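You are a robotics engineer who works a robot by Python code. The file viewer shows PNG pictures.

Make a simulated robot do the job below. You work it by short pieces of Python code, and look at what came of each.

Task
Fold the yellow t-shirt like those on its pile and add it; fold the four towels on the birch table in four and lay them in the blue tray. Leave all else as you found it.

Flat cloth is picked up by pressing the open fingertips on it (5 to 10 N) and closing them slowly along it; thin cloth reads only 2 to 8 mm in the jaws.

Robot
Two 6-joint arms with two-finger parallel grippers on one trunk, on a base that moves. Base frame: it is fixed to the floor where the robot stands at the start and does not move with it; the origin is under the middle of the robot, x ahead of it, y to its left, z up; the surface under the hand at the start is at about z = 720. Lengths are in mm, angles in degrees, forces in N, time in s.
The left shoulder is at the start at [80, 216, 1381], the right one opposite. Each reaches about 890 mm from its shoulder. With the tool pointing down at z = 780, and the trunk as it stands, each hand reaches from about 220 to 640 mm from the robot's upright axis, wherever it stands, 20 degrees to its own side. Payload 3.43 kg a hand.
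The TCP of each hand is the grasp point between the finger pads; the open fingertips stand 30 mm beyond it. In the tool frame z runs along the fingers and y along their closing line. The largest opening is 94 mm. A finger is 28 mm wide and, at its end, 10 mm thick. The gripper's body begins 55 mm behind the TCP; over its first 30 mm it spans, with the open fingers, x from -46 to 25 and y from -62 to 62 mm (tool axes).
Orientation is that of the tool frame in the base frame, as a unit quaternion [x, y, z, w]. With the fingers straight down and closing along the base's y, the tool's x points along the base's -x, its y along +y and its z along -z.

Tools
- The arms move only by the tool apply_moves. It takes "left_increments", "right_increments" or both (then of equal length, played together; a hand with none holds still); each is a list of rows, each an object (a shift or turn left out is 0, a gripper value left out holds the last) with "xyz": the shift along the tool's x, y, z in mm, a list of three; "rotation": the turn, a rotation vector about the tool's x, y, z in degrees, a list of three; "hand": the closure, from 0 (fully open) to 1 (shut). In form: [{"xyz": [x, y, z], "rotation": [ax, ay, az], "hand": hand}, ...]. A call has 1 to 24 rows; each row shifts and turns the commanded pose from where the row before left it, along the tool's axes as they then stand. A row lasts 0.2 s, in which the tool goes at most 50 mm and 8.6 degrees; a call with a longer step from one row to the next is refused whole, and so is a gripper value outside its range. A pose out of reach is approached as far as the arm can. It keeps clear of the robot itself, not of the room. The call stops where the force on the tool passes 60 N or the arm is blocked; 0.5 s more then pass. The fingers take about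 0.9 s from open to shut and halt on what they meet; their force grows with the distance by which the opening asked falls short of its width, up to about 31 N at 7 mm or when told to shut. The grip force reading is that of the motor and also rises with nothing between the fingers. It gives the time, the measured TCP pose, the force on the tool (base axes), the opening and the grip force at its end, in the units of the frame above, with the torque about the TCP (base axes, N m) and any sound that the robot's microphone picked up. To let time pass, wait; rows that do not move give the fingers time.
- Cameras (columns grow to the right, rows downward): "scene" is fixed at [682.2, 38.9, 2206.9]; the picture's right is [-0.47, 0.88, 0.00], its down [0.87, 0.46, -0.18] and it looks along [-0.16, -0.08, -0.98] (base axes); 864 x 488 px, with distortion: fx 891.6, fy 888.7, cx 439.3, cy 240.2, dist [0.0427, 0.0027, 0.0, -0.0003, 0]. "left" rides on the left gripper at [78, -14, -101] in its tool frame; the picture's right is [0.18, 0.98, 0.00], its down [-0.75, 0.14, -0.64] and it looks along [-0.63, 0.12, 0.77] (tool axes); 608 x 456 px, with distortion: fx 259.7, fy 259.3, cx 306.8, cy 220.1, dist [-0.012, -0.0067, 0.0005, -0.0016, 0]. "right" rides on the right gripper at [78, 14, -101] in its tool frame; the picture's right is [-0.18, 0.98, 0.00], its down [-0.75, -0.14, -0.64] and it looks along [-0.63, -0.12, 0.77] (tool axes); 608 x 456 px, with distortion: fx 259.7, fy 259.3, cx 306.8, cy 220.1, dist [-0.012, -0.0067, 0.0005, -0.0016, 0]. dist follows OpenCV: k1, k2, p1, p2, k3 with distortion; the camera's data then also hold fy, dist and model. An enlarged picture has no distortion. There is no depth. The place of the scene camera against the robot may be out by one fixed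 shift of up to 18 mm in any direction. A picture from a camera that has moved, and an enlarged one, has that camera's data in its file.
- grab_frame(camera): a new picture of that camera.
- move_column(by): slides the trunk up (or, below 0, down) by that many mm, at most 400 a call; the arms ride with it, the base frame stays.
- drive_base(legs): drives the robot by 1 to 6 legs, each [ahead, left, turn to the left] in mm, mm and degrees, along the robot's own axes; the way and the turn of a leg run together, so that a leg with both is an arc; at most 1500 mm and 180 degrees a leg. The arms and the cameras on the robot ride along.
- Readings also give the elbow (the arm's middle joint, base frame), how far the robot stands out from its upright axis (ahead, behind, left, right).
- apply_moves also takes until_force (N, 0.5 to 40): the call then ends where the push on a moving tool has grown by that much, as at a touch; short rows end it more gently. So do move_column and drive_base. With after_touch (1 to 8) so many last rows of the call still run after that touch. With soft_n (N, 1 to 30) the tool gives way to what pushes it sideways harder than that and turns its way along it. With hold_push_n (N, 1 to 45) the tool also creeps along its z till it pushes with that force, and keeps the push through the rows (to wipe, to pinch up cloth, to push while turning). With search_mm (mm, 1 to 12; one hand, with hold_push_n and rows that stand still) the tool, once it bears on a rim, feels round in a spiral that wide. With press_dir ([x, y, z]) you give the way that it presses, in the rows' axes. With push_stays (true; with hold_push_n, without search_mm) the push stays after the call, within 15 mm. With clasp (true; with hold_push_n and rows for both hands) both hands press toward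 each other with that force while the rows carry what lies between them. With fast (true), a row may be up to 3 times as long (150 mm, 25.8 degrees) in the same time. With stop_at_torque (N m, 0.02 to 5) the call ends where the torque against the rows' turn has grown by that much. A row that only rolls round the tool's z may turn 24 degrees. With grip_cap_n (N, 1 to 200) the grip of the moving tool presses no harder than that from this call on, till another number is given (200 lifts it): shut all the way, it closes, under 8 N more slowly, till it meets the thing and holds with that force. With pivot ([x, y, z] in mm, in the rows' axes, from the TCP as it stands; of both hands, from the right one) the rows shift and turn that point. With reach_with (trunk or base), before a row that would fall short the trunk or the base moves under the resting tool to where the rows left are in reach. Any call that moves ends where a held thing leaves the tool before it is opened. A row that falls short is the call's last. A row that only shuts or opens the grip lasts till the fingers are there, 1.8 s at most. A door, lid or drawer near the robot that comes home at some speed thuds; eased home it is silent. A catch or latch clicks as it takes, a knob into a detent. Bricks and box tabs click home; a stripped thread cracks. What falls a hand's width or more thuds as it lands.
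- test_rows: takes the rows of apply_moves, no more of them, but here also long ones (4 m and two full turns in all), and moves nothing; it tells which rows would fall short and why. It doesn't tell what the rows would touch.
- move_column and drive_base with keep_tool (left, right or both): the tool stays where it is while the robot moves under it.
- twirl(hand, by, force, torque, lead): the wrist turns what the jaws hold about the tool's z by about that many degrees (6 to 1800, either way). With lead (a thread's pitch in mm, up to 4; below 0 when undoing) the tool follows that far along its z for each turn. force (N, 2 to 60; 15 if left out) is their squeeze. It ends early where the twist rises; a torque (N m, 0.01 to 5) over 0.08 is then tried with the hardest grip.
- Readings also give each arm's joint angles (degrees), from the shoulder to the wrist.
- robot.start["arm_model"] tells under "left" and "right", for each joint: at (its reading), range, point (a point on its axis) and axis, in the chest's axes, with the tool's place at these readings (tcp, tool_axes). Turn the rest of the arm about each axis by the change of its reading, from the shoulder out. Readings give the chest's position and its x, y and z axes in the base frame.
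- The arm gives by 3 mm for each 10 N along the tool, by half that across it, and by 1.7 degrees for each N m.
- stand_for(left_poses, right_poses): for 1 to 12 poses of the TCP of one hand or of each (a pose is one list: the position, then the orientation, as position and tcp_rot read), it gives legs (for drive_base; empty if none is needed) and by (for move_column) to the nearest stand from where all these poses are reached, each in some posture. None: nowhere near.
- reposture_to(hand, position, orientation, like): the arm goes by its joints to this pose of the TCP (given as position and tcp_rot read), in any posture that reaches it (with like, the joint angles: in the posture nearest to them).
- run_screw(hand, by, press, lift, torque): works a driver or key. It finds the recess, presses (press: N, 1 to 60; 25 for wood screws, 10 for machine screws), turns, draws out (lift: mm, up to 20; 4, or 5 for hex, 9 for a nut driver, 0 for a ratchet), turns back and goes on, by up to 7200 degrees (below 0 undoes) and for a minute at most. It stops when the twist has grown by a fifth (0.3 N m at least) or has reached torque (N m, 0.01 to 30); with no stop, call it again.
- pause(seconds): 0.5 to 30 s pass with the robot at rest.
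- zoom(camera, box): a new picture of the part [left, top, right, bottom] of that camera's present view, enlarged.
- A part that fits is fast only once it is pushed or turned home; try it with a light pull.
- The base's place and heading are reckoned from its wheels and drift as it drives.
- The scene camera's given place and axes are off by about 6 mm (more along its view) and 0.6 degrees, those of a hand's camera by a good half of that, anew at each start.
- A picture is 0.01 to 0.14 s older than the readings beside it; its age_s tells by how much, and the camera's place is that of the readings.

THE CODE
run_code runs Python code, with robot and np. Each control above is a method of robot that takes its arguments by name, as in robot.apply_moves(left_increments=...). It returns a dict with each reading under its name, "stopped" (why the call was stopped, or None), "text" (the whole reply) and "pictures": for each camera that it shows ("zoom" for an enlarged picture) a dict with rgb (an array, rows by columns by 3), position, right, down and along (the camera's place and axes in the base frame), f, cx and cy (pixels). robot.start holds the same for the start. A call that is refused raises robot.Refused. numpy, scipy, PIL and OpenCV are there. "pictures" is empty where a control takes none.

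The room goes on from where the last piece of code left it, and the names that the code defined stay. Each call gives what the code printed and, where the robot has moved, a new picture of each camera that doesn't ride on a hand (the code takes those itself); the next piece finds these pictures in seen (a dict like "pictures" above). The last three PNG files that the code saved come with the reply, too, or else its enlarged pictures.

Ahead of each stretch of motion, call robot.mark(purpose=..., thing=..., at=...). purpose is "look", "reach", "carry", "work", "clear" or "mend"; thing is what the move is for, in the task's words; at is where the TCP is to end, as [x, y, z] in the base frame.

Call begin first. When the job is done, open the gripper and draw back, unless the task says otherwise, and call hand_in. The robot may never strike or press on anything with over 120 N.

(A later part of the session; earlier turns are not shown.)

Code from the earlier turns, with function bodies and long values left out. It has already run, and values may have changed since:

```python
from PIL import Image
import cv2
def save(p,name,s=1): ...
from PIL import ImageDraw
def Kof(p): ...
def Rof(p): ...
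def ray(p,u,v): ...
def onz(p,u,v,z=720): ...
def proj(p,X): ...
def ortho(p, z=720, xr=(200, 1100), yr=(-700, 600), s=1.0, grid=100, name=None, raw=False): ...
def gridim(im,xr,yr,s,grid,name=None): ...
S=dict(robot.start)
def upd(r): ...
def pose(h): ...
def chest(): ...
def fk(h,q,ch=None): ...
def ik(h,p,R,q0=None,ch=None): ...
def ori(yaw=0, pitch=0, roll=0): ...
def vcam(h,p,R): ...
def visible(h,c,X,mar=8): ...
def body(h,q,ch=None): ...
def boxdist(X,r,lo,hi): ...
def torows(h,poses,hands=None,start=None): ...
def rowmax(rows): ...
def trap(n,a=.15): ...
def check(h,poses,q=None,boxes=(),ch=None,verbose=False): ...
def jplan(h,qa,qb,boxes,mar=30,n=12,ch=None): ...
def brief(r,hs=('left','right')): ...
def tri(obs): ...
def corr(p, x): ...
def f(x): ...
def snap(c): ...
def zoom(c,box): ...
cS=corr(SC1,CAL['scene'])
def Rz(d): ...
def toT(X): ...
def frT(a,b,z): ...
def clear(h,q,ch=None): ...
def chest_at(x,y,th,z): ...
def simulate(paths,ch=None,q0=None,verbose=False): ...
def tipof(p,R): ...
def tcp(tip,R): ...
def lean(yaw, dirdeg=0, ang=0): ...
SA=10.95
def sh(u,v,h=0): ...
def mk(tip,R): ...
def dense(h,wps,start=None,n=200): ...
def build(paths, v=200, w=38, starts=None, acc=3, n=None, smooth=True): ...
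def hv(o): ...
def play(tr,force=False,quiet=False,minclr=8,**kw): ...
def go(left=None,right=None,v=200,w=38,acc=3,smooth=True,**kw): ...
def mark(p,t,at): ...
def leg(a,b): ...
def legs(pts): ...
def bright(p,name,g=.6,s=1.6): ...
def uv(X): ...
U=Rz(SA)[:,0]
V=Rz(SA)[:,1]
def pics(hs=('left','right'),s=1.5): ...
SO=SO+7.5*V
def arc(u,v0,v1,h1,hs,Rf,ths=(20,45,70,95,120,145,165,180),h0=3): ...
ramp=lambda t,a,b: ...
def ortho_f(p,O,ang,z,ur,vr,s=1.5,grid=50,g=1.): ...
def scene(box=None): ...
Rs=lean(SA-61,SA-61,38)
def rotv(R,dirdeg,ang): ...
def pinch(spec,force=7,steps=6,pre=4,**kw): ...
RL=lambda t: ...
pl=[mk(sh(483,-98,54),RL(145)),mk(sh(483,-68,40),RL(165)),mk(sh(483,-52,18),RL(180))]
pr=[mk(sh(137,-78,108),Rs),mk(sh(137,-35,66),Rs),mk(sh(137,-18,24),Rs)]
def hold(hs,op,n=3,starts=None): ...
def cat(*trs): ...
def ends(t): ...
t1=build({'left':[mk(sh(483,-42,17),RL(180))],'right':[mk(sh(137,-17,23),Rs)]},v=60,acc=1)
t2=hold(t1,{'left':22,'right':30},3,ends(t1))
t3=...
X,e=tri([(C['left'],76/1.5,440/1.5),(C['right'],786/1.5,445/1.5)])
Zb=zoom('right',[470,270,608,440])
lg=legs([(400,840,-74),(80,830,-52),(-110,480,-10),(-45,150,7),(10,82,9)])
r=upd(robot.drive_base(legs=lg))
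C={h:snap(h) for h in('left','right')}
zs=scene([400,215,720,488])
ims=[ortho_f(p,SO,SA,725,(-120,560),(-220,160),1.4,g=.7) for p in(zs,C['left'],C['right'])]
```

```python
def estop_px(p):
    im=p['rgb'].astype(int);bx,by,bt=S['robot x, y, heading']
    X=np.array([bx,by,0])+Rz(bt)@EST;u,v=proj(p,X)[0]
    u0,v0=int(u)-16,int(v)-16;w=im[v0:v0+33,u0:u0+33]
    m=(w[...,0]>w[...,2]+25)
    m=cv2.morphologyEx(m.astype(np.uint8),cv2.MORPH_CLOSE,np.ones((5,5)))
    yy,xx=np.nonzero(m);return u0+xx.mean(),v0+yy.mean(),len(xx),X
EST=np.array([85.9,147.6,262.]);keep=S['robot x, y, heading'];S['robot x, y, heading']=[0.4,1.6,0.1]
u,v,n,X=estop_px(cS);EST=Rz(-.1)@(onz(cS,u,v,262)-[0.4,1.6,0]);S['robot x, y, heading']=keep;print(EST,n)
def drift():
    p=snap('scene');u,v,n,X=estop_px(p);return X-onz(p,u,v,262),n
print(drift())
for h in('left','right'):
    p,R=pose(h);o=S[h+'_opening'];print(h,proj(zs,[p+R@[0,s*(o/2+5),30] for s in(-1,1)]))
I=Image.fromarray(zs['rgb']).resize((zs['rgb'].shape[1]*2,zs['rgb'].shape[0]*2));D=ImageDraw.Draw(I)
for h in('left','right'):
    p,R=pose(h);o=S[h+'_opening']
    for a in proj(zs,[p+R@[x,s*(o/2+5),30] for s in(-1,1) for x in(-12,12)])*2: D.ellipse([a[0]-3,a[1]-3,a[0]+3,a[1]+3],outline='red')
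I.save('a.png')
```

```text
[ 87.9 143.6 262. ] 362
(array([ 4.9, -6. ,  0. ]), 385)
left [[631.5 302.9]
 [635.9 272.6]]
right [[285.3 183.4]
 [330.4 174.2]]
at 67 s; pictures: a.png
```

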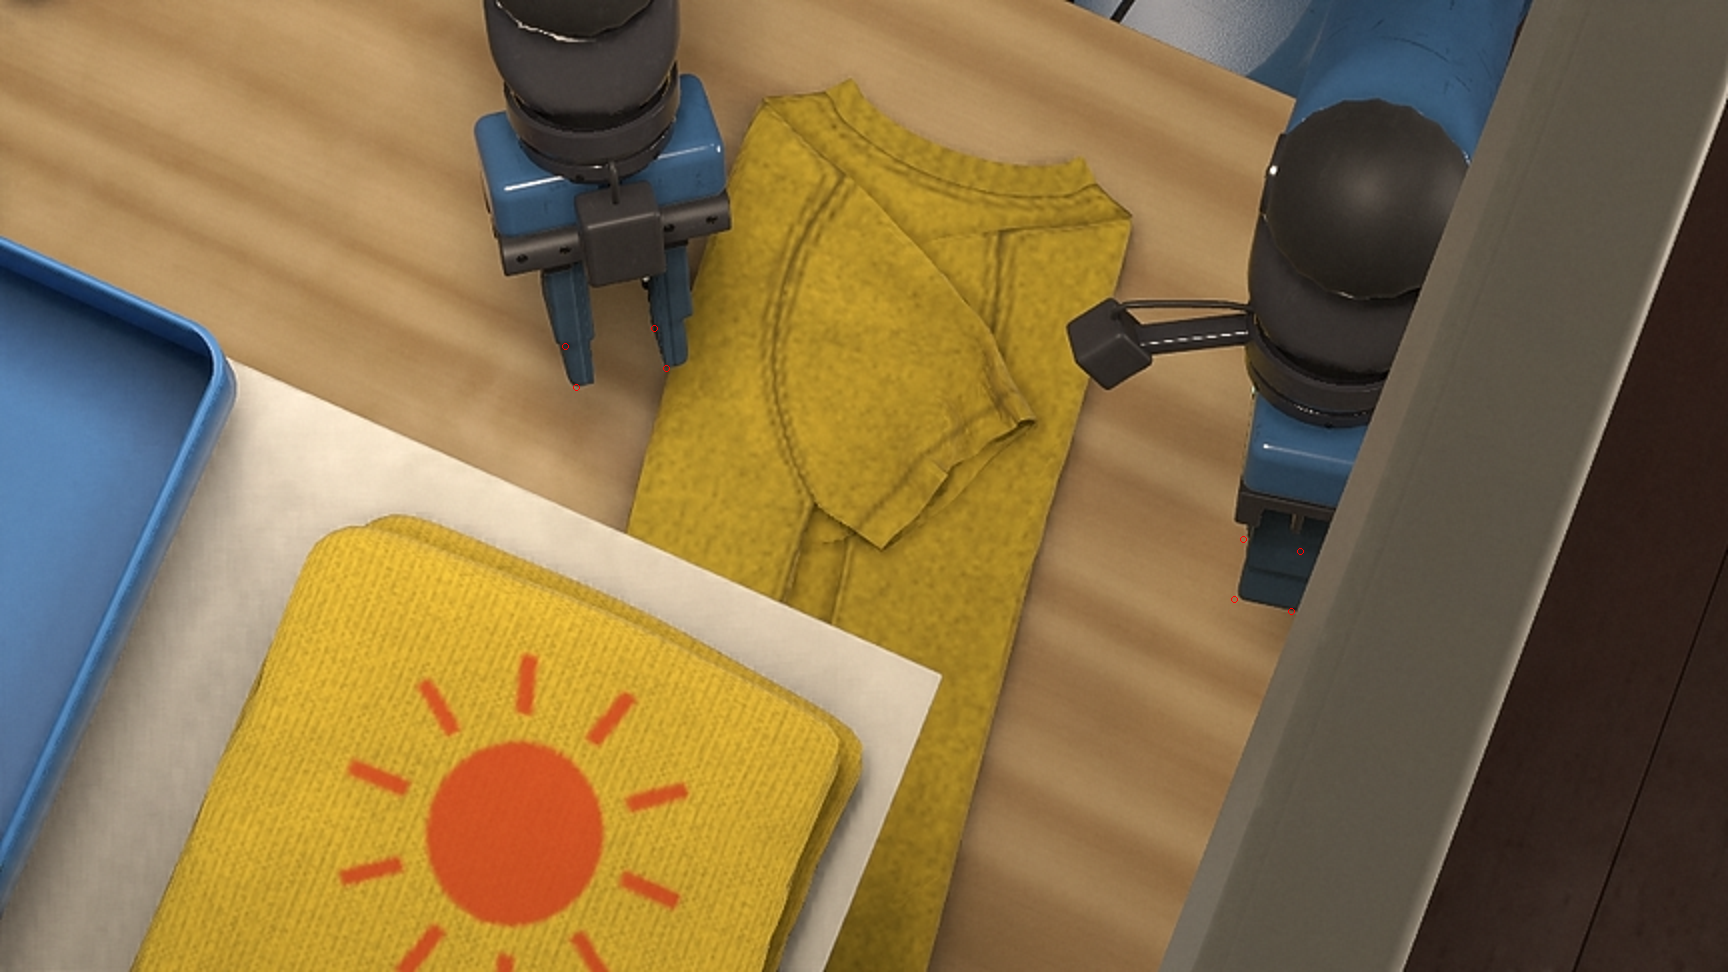

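```python
DR=np.array([2,-2,0.]);TO=np.array([243,460,0.])+DR;SO=SO+np.array([7,8,0])-17*V
HB2=np.array([[x,y,z] for x in(-46,-10,25) for y in(-62,-30,0,30,62) for z in(-55,-85,-115)]+[[x,y,z] for x in(70,100) for y in(-30,30) for z in(-90,-115)],float)
def handgap(a,b):
    A=HB2@a[1].T+a[0];B=HB2@b[1].T+b[0];return np.linalg.norm(A[:,None]-B[None],axis=2).min()
RL_=lean(SA-45,SA-45,33);RR_=lean(SA+45,SA+45,33)
def cpt(c,sg,d,h): # tip centre for a corner pinch: d along the bisector, contact edge on the bisector
    return sh(c[0]-d*.707+11*.707,c[1]-sg*d*.707-sg*11*.707,h)
cl,cr=(503,92),(498,-88)
print(handgap(mk(cpt(cl,1,40,15),RL_),mk(cpt(cr,-1,40,15),RR_)))
pl=[mk(sh(330,150,80),lean(SA-30,SA-30,33))+(40,),mk(cpt(cl,1,32,45)-25*U,RL_)+(40,)]
pr=[mk(sh(330,-105,80),lean(SA+40,SA+40,33))+(40,),mk(cpt(cr,-1,32,45)-25*U,RR_)+(40,)]
tr=build({'left':pl,'right':pr},v=170,w=40)
print(min(handgap(a,b) for a,b in zip(tr['left'],tr['right'])))
print(simulate({'left':[mk(cpt(cl,1,32,10),RL_)],'right':[mk(cpt(cr,-1,32,10),RR_)]},verbose=True)[:2])
mark('reach','yellow t-shirt',tcp(cpt(cl,1,32,14),RL_))
r=play(tr);brief(r)
C=pics()
ims=[ortho_f(p,SO,SA,726,(350,580),(-150,150),2.5,g=.6) for p in(C['left'],C['right'])]
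Image.fromarray(np.hstack(ims)).save('c.png')
```

```text
31.515245318739304
42.72168439296846
left 0 [790.8 311.5 755.2] [ -4.1  62.4   0.   12.5  26.2 -51.2 -51.7] 1.1 wall 48
right 0 [813.  170.9 755.2] [ -7.8  62.5   0.   12.5  25.9 -50.  -50.8] 6.4 wall 37
({'left': {'err': np.float64(1.1), 'dq': np.float64(147.9), 'clr': (48, 'wall', 0)}, 'right': {'err': np.float64(6.4), 'dq': np.float64(121.4), 'clr': (37, 'wall', 0)}}, 8)
{'left': (0.0, 12.2, (72, 'wall', 21)), 'right': (0.0, 11.7, (41, 'shelf', 15))} arms 7 rows 22
t 71.5 stopped None
  left [766.7 306.3 790. ] F [0.2, 0.3, 1.2] open 40.3 g 0.2 q [ -4.3  47.4   0.   49.2  21.3 -71.3 -41.4]
  right [789.3 165.8 789.3] F [-1.3, -1.0, -0.3] open 39.8 g 0.0 q [ -7.9  49.4   0.   45.3  21.5 -69.  -41.7]
  chest [21.7, 87.9, 1180.0]
at 71 s; pictures: scene, a.png, b.png, c.png
```

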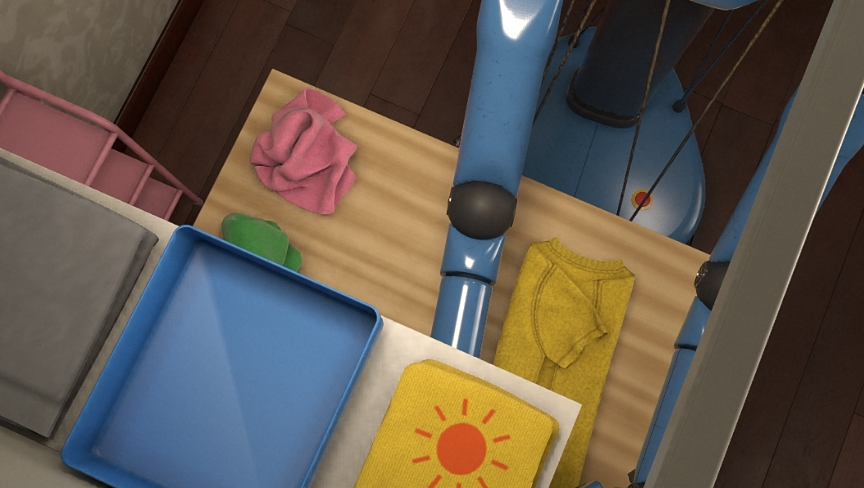

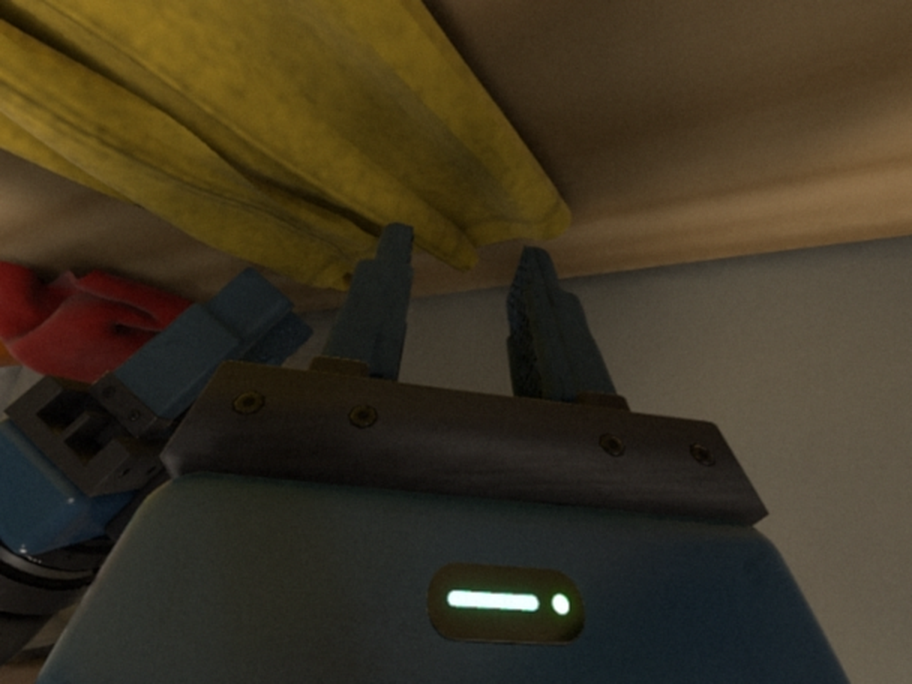

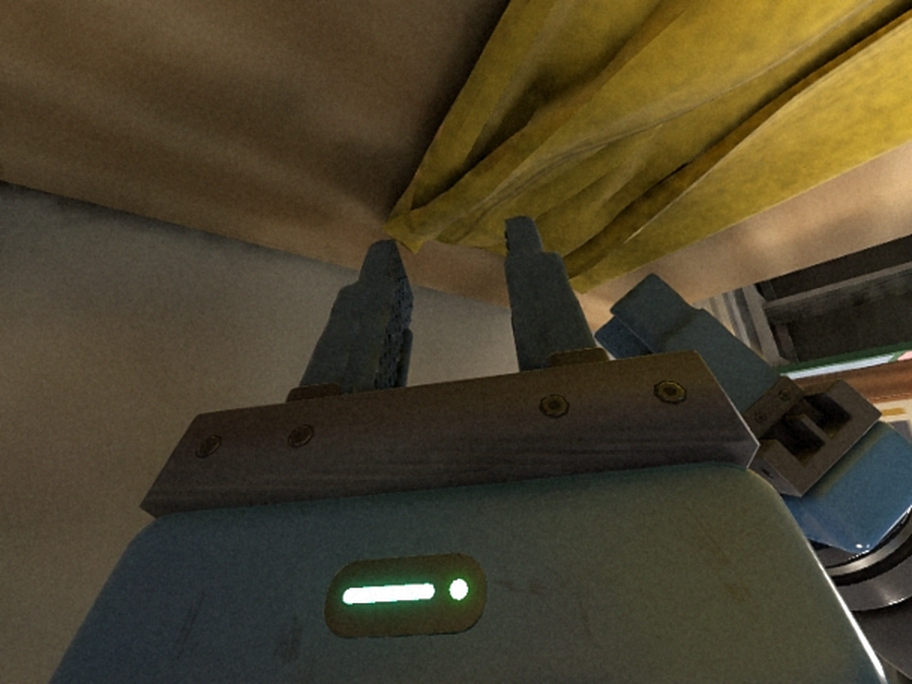

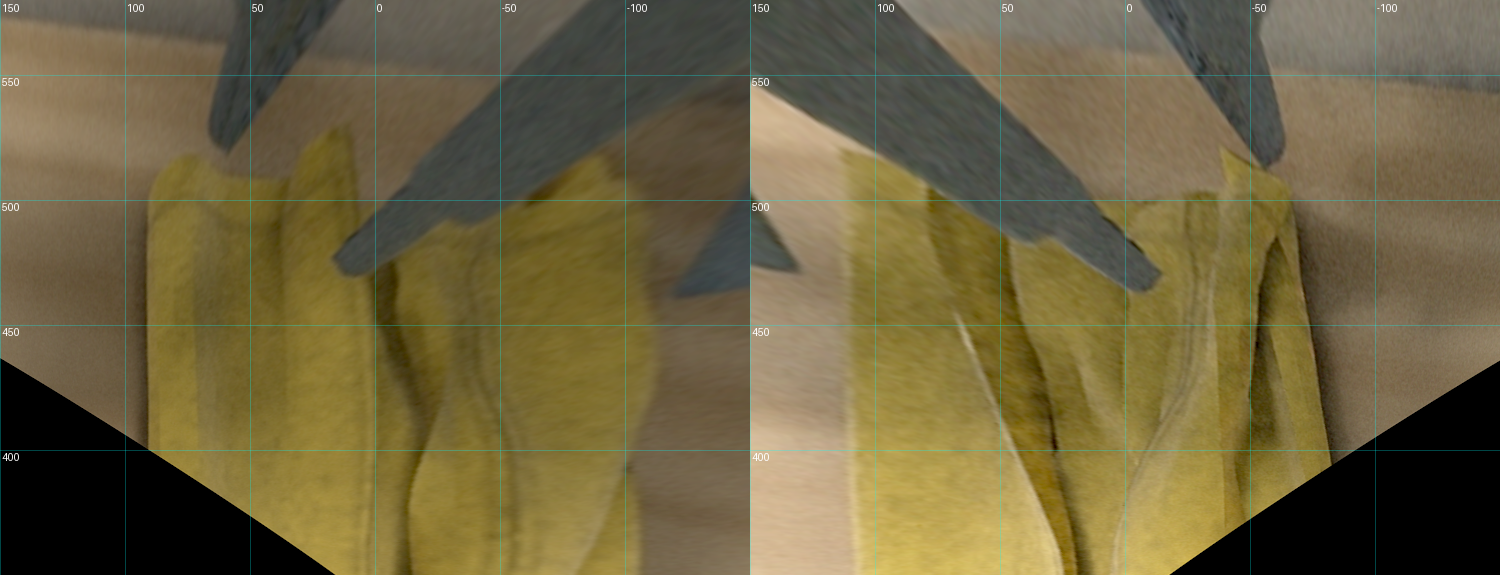

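```python
cl,cr=(504,91),(499,-73)
a=mk(cpt(cl,1,29,50),RL_);b=mk(cpt(cr,-1,27,50),RR_);print(handgap(a,b))
r=go(left=[a],right=[b],v=100,force=True);brief(r)
r=upd(robot.move_column(by=-33,until_force=8));brief(r)
C=pics()
```

```text
32.283863558268955
{'left': (0.0, 6.2, (44, 'wall', 3)), 'right': (0.0, 9.8, (29, 'wall', 3))} arms -4 rows 4
t 72.8 stopped None
  left [793.6 313.8 795.7] F [1.1, 2.3, 2.5] open 40.3 g 0.1 q [ -3.8  56.3   0.   32.9  22.7 -64.4 -44.9]
  right [815.2 182.7 794.9] F [-0.2, -0.2, -0.2] open 39.8 g 0.0 q [ -8.8  63.4   0.   18.1  23.  -56.8 -46.1]
  chest [21.8, 87.8, 1180.0]
t 75.6 stopped None
  left [793.4 313.7 762. ] F [0.7, -0.4, 2.5] open 40.3 g 0.1 q [ -3.9  56.2   0.   32.7  22.7 -64.2 -45. ]
  right [814.9 182.6 762.1] F [0.1, 0.1, 1.3] open 39.8 g 0.1 q [ -8.8  63.2   0.   18.6  22.9 -57.  -46. ]
  chest [21.8, 88.0, 1148.0]
at 76 s; pictures: scene, a.png, b.png
```

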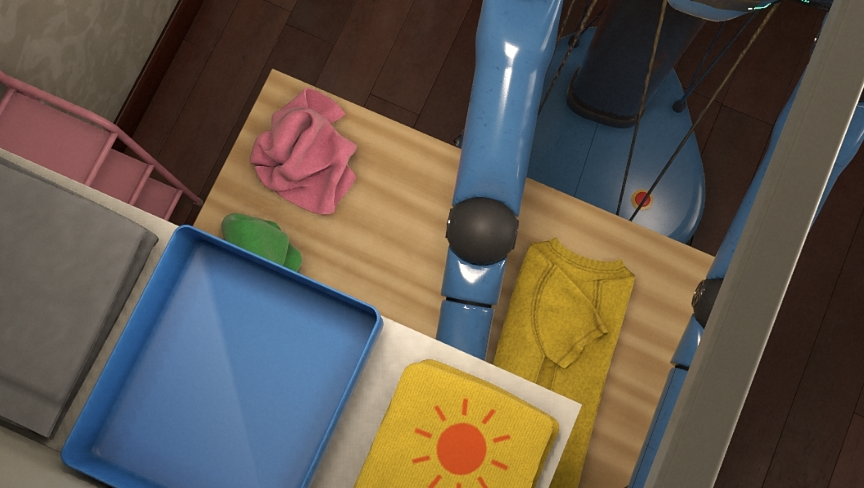

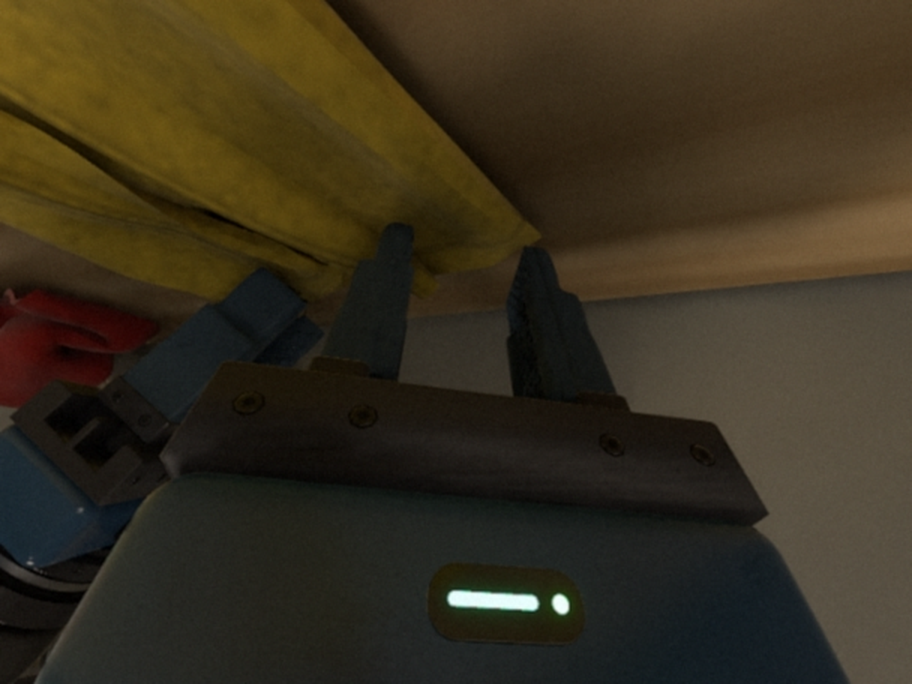

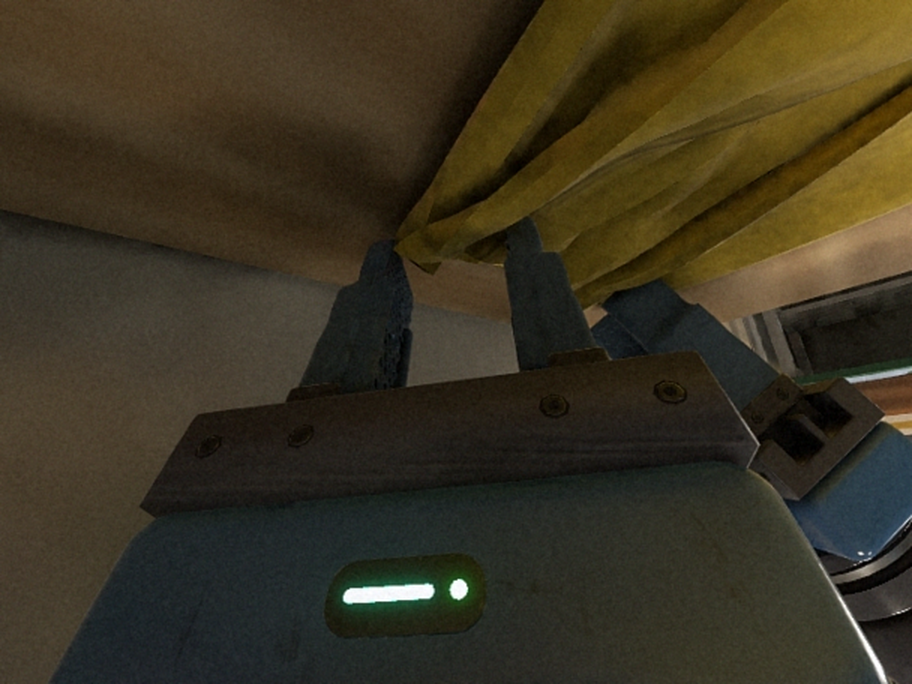

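```python
r=upd(robot.move_column(by=-7,until_force=8));brief(r)
r=pinch({'left':None,'right':None},pre=4,press_dir=[0.545,0,0.839]);brief(r)
C=pics()
for h in('left','right'): print(uv(tipof(*pose(h))))
zs=scene([400,215,720,488])
Image.fromarray(ortho_f(zs,SO,SA,726,(-60,400),(-160,160),2,g=.7)).save('c.png')
```

```text
t 76.5 stopped None
  left [793.5 313.9 757.5] F [1.1, 2.0, 3.5] open 40.3 g 0.3 q [ -3.8  56.5   0.   32.7  22.7 -64.4 -44.9]
  right [814.8 182.9 757. ] F [-0.6, -0.2, 4.5] open 39.8 g 0.2 q [ -8.8  63.4   0.   18.4  23.  -57.1 -46. ]
  chest [20.8, 87.7, 1140.0]
t 85.3 stopped None
  left [792.9 313.6 757. ] F [0.5, 0.0, 6.8] open 6.2 g 3.7 q [ -3.8  56.1   0.   33.   23.  -64.2 -45.2]
  right [814.7 183.4 756.3] F [-1.3, -0.5, 7.2] open 7.3 g 4.2 q [ -8.7  64.3   0.   16.2  24.  -55.6 -47.3]
  chest [20.0, 87.5, 1140.1]
[[490.7  63.2 731.9]]
[[487.3 -45.5 731.2]]
at 85 s; pictures: scene, a.png, b.png, c.png
```

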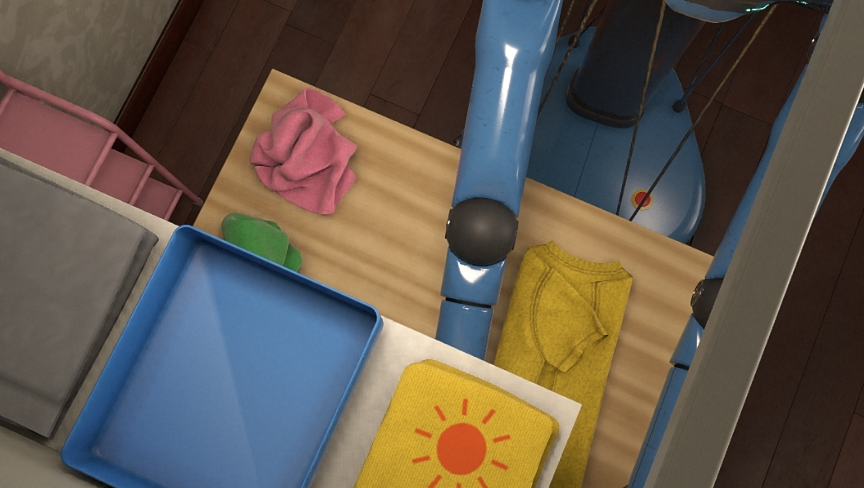

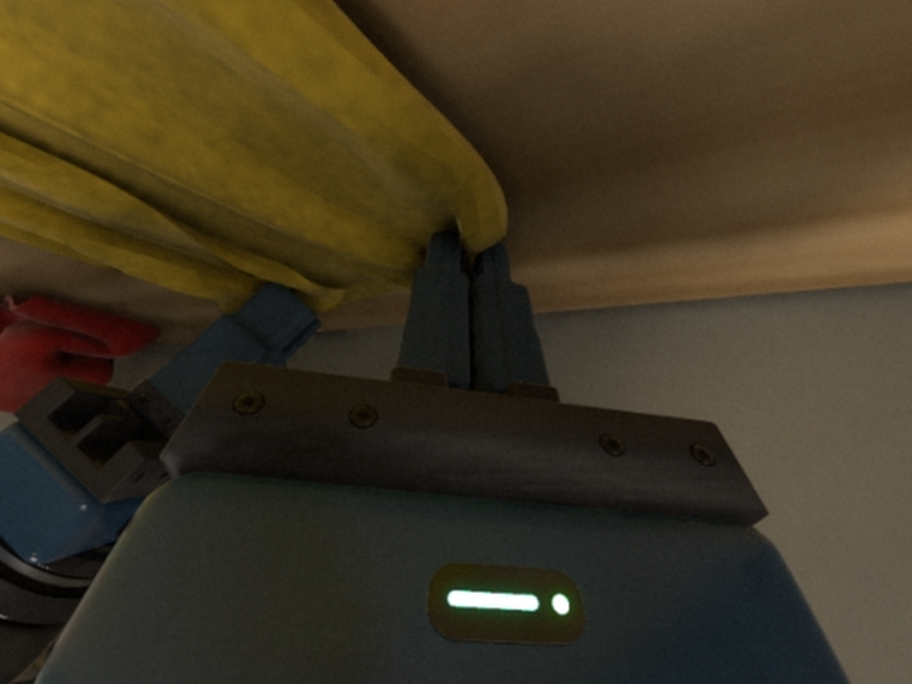

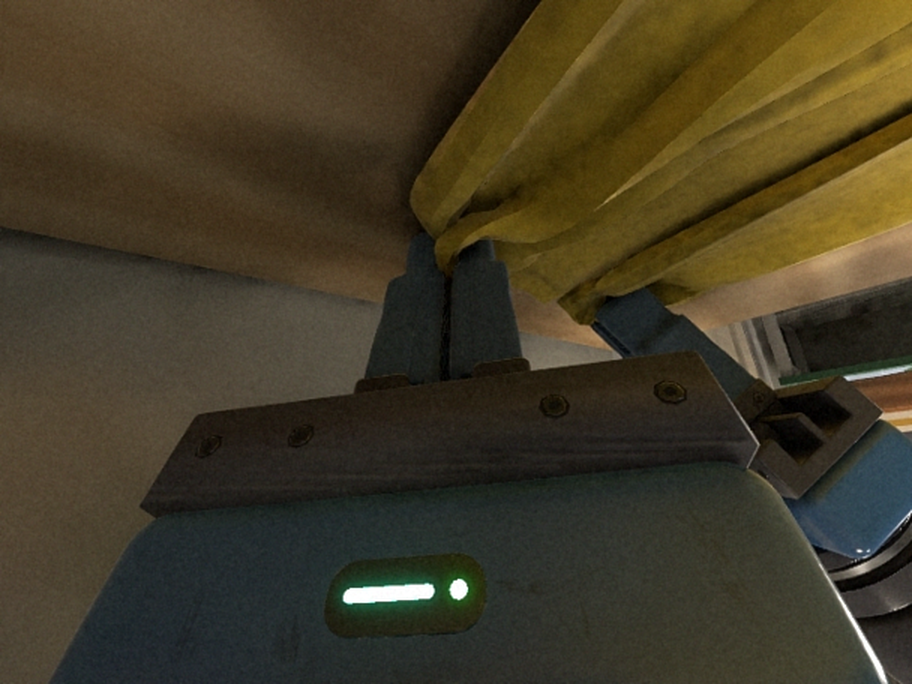

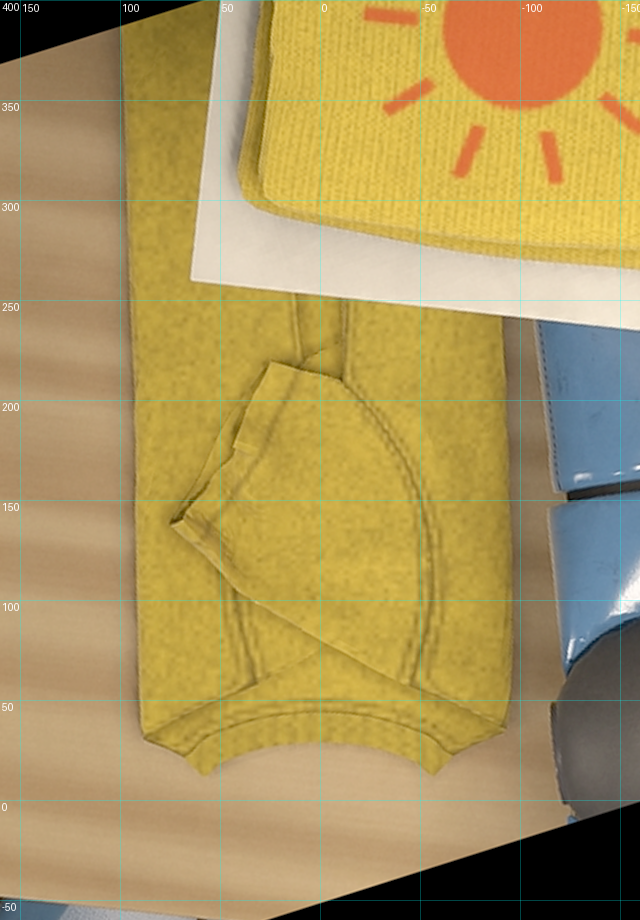

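```python
HB=np.array([[x,y,z] for x in(-46,25) for y in(-62,62) for z in(-55,-85)]+[[x,y,30] for x in(-14,14) for y in(-25,25)]+[[100,y,-101] for y in(-35,35)]+[[-60,0,-120],[-60,0,-150]],float)
def both(pts,vl,vr,Rl,Rr): return {'left':[mk(sh(u,vl+dv,h),Rl) for u,h,dv in pts],'right':[mk(sh(u,vr+dv,h),Rr) for u,h,dv in pts]}
mark('work','yellow t-shirt',tcp(sh(75,58,30),RL_))
t1=build(both([(478,38,7),(440,66,6),(370,76,5),(285,80,3)],57,-57,RL_,RR_),v=150)
r=play(t1,force=True);brief(r)
r=upd(robot.move_column(by=110));brief(r)
t2=build(both([(225,182,2),(150,135,0),(100,75,-1),(80,34,-2)],58,-58,RL_,RR_),v=150)
print(simulate(t2)[:2])
r=play(t2,force=True);brief(r)
C=pics()
zs=scene([400,215,720,488])
ims=[ortho_f(p,SO,SA,732,(-60,400),(-160,160),1.8,g=.7) for p in(zs,C['left'],C['right'])]
Image.fromarray(np.hstack(ims)).save('c.png')
```

```text
{'left': (0.0, 12.6, (46, 'table', 9)), 'right': (0.0, 15.0, (39, 'wall', 0))} arms 18 rows 10
t 87.8 stopped None
  left [592.2 271.4 821.2] F [1.7, 0.3, 2.1] open 4.5 g 30.7 q [  -7.    21.8    0.   108.4   19.  -102.2  -27.9]
  right [618.  137.1 822.3] F [-0.2, 0.3, -0.2] open 3.9 g 30.7 q [ -11.    23.7    0.   105.6   18.7 -101.2  -27.2]
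  chest [21.7, 87.9, 1140.1]
t 89.7 stopped None
  left [593.3 271.3 930.4] F [2.3, 3.1, 0.7] open 4.5 g 31.4 q [  -7.    21.9    0.   108.2   19.  -102.1  -27.9]
  right [617.7 137.4 931.4] F [0.5, -0.1, -0.1] open 3.9 g 30.9 q [ -11.1   23.6    0.   105.6   18.6 -101.1  -27.2]
  chest [22.0, 88.0, 1249.6]
({'left': {'err': np.float64(0.0), 'dq': np.float64(5.1), 'clr': (73, 'shelf', 0)}, 'right': {'err': np.float64(0.0), 'dq': np.float64(5.1), 'clr': (11, 'shelf', 0)}}, 20)
{'left': (0.0, 5.1, (73, 'shelf', 0)), 'right': (0.0, 5.1, (11, 'shelf', 0))} arms 20 rows 12
t 92.8 stopped None
  left [390.  227.7 780.9] F [0.2, 2.5, 3.1] open 4.5 g 31.0 q [-15.  -18.5   0.  125.7  15.6 -78.2 -27.6]
  right [417.9  92.  780. ] F [-0.4, 0.7, 1.7] open 3.9 g 31.3 q [-17.5 -16.5   0.  124.1  15.5 -78.6 -28.1]
  chest [21.4, 87.9, 1249.6]
at 93 s; pictures: scene, a.png, b.png, c.png
```

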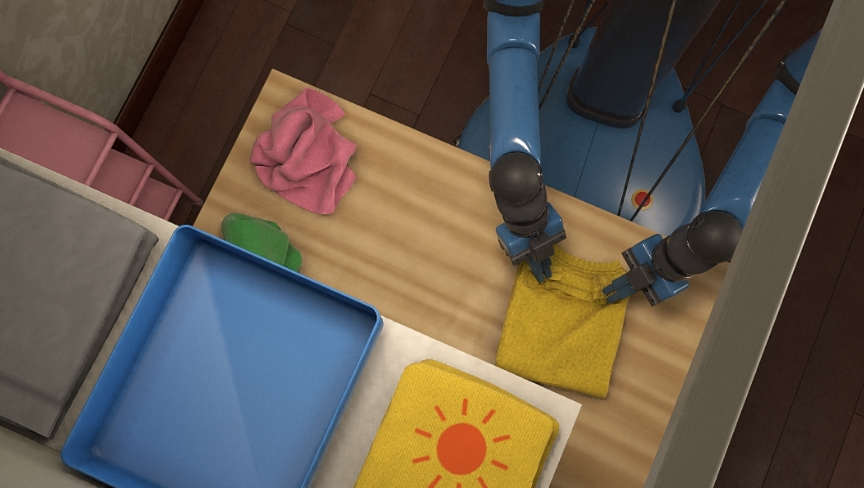

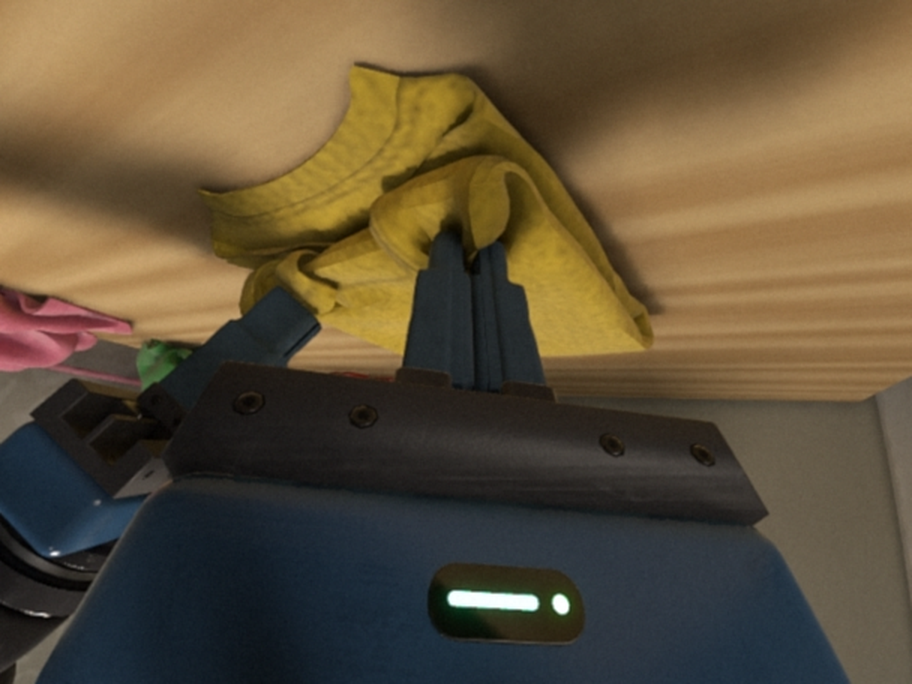

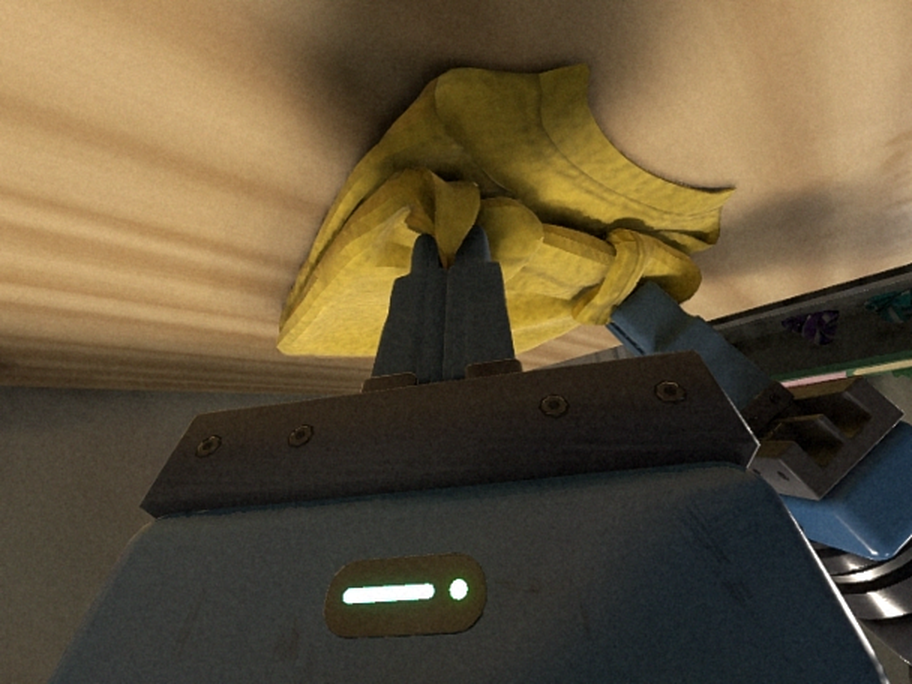

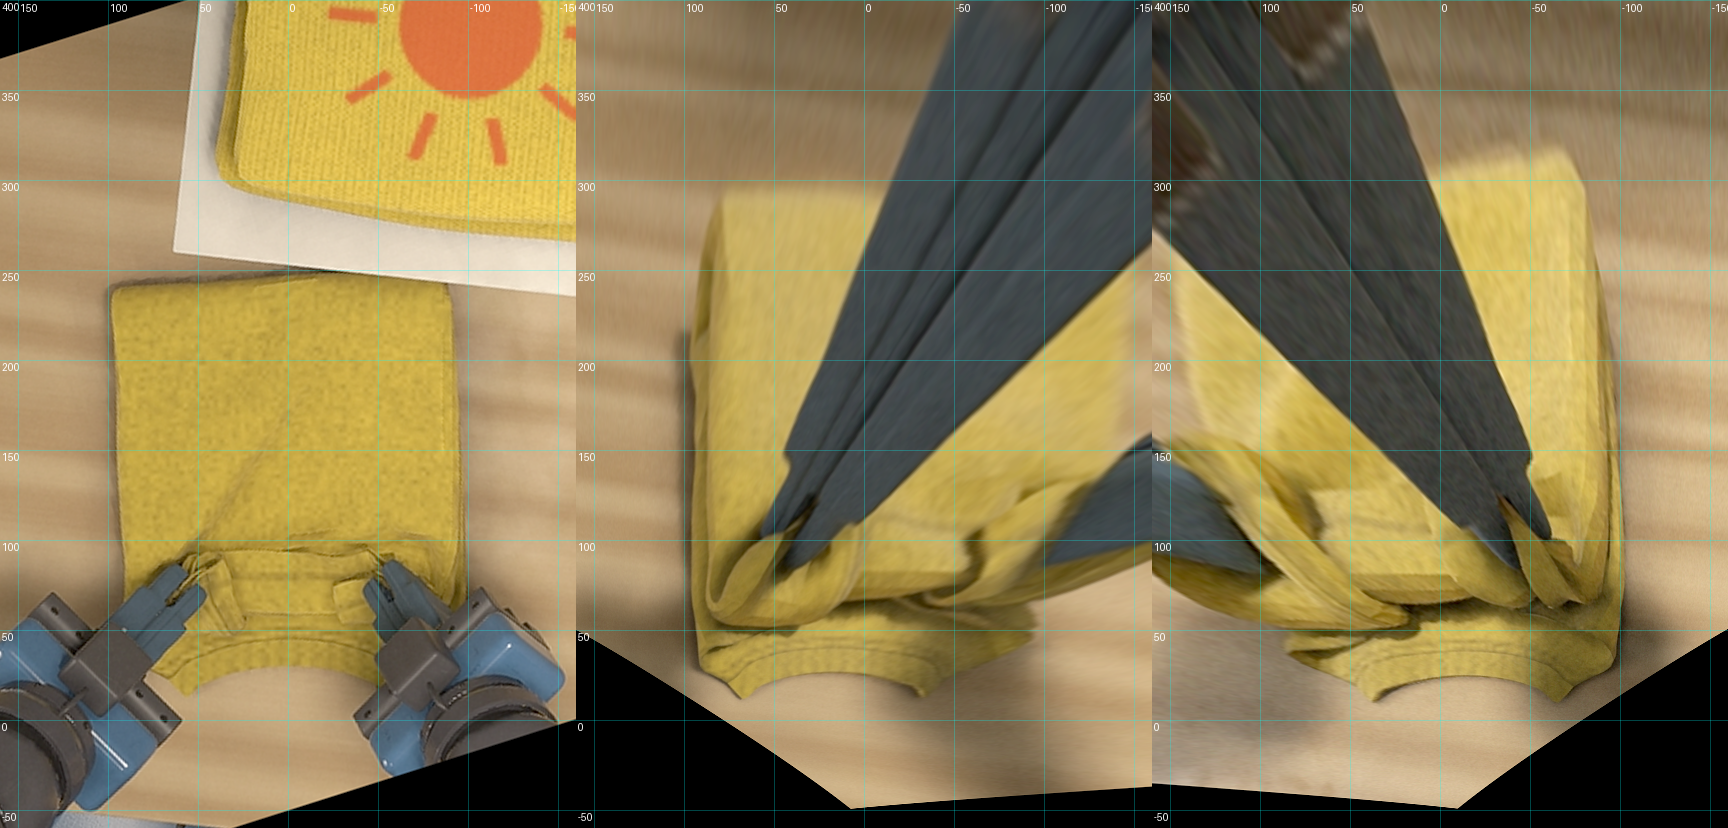

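```python
mark('clear','yellow t-shirt',tcp(sh(60,62,90),RL_))
t1=hold(('left','right'),30,3)
t2=build(both([(50,32,-2),(22,34,-2),(10,55,-2)],58,-58,RL_,RR_),v=90,starts=ends(t1),acc=2)
Rl=lean(SA-90,SA-90,10);Rr=lean(SA+90,SA+90,10)
t3=build({'left':[mk(sh(60,66,85),lean(SA-55,SA-55,26))+(46,),mk(sh(170,66,70),lean(SA-80,SA-80,15))+(46,),mk(sh(222,64,52),Rl)+(46,)],'right':[mk(sh(60,-62,85),lean(SA+55,SA+55,26))+(46,),mk(sh(170,-60,70),lean(SA+80,SA+80,15))+(46,),mk(sh(228,-56,52),Rr)+(46,)]},v=140,w=35,starts=ends(t2),acc=2)
print(simulate(cat(t1,t2,t3))[:2],min(handgap(a,b) for a,b in zip(t3['left'],t3['right'])))
r=play(cat(t1,t2));brief(r)
mark('reach','yellow t-shirt',t3['left'][-1][0])
r=play(t3);brief(r)
C=pics()
zs=scene([400,215,720,488])
ims=[ortho_f(p,SO,SA,732,(-60,400),(-160,160),1.8,g=.7) for p in(zs,C['left'],C['right'])]
Image.fromarray(np.hstack(ims)).save('c.png')
```

```text
({'left': {'err': np.float64(0.0), 'dq': np.float64(9.4), 'clr': (80, 'table', 5)}, 'right': {'err': np.float64(0.0), 'dq': np.float64(9.0), 'clr': (40, 'shelf', 19)}}, 23) 41.654518940544875
{'left': (0.0, 3.1, (80, 'table', 5)), 'right': (0.0, 3.1, (80, 'table', 5))} arms 23 rows 9
t 100.3 stopped None
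  left [322.2 215.6 799.5] F [0.9, 1.5, 1.1] open 30.5 g 0.0 q [-21.7 -29.6   0.  136.2  12.1 -75.7 -21.6]
  right [348.4  79.  799.6] F [-0.9, -0.2, -0.7] open 29.7 g 0.0 q [-23.9 -27.7   0.  135.1  12.2 -76.6 -22.2]
  chest [21.6, 87.9, 1249.6]
{'left': (0.0, 9.4, (90, 'shelf', 10)), 'right': (0.0, 9.0, (40, 'shelf', 10))} arms 26 rows 11
t 102.9 stopped None
  left [541.9 259.5 802.3] F [-0.2, 1.5, 2.4] open 46.5 g 0.0 q [ -11.8   20.5    0.    90.8   10.2 -108.8  -73.3]
  right [572.3 131.8 801.7] F [-0.3, 0.2, 0.9] open 45.9 g 0.1 q [ -15.6   23.6    0.    85.9   10.4 -107.   -72.3]
  chest [21.3, 87.8, 1249.6]
at 103 s; pictures: scene, a.png, b.png, c.png
```

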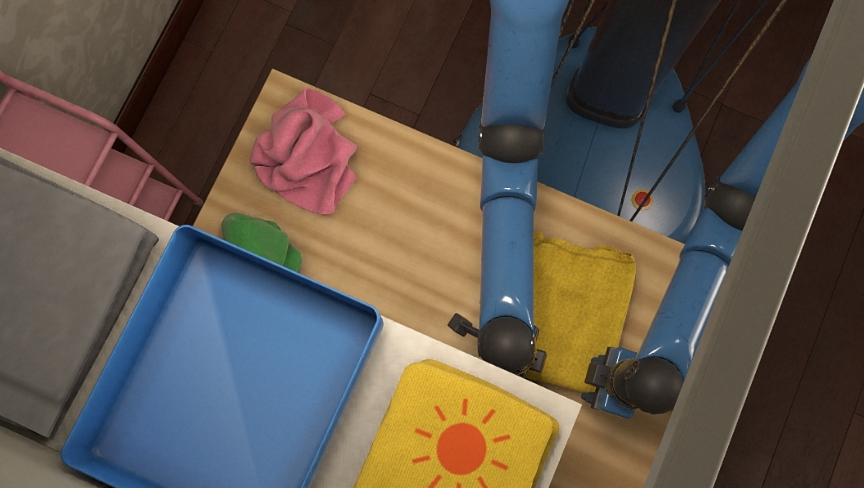

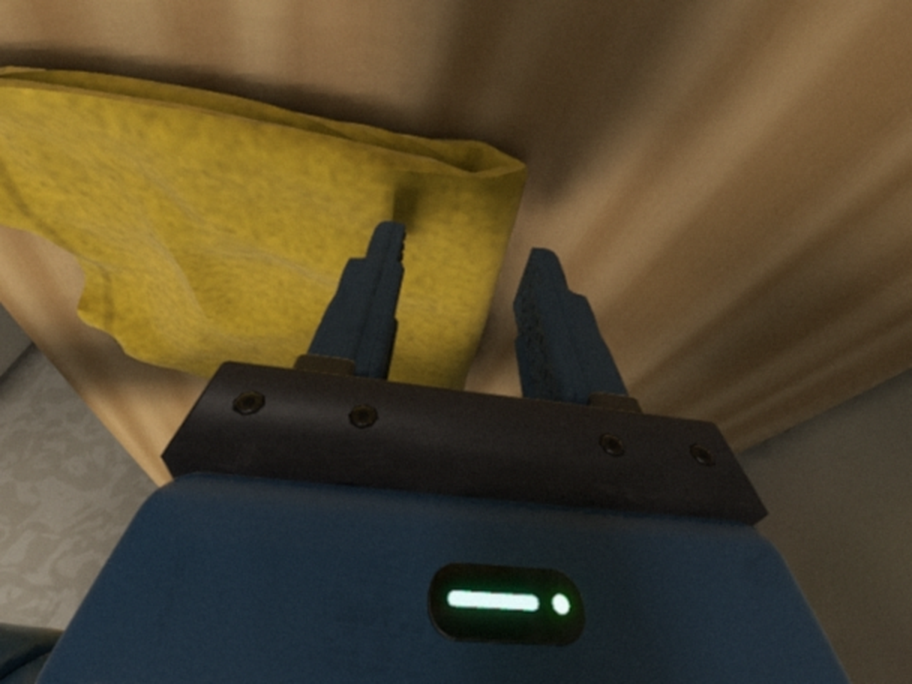

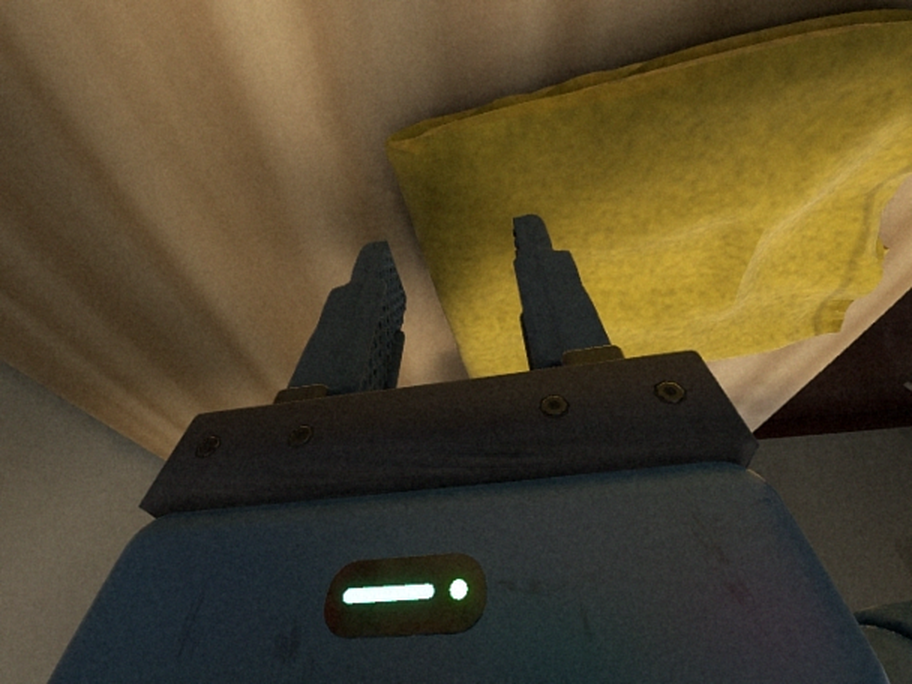

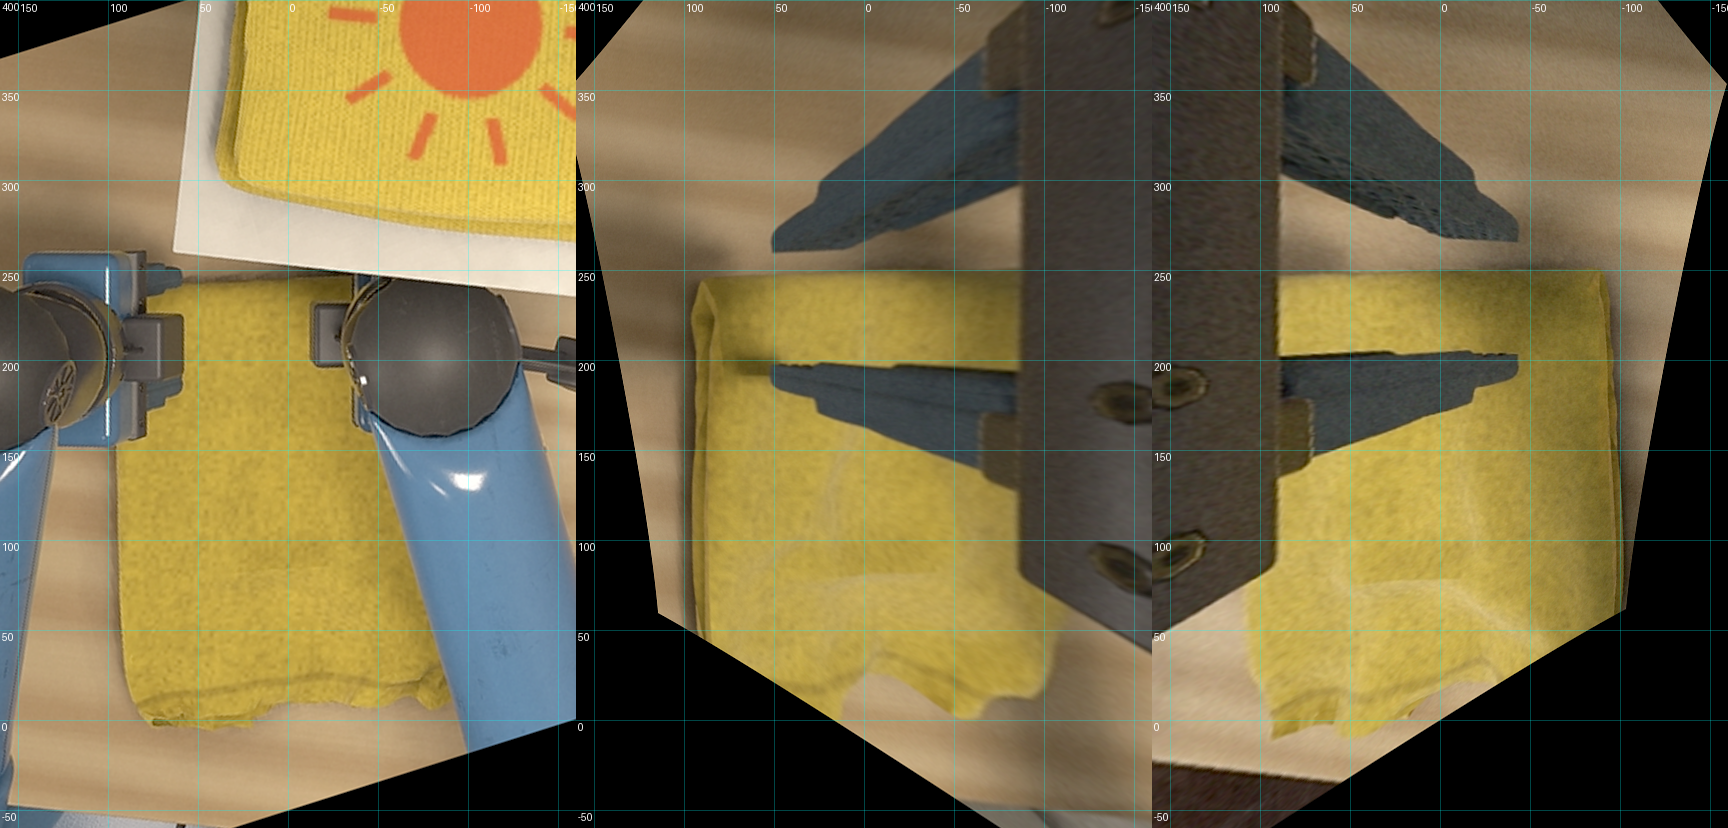

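```python
Rl2=rotv(Rl,SA+180,6);Rr2=rotv(Rr,SA+180,6)
r=go(left=[mk(sh(230,64,30),Rl2)+(42,),mk(sh(230,64,14),Rl2)+(42,)],right=[mk(sh(234,-57,30),Rr2)+(42,),mk(sh(234,-57,14),Rr2)+(42,)],v=70);brief(r)
r=pinch({'left':-U,'right':-U},pre=7,force=8);brief(r)
for h in('left','right'): print(uv(tipof(*pose(h))))
C=pics()
```

```text
{'left': (0.0, 4.6, (78, 'table', 5)), 'right': (0.0, 4.7, (40, 'shelf', 0))} arms 39 rows 6
t 104.6 stopped None
  left [552.8 261.2 762.9] F [-1.3, -0.1, 3.0] open 42.3 g 0.1 q [ -11.1   24.4    0.    77.5   11.2 -105.2  -74.4]
  right [582.2 133.4 762.6] F [0.3, 0.0, 1.4] open 41.7 g 0.1 q [ -14.8   27.5    0.    72.3   11.5 -103.   -74. ]
  chest [21.6, 87.9, 1249.6]
t 108.0 stopped None
  left [534.4 255.8 759.1] F [4.3, 0.2, 6.9] open 8.4 g 14.8 q [ -11.7   21.     0.    81.9   11.4 -105.7  -73.5]
  right [564.1 131.6 759.2] F [3.3, 1.3, 8.0] open 7.6 g 28.6 q [ -15.6   24.5    0.    76.5   11.3 -104.   -73. ]
  chest [20.7, 87.6, 1249.6]
[[211.5  61.9 729.7]]
[[216.9 -55.3 729.8]]
at 108 s; pictures: scene, a.png, b.png
```

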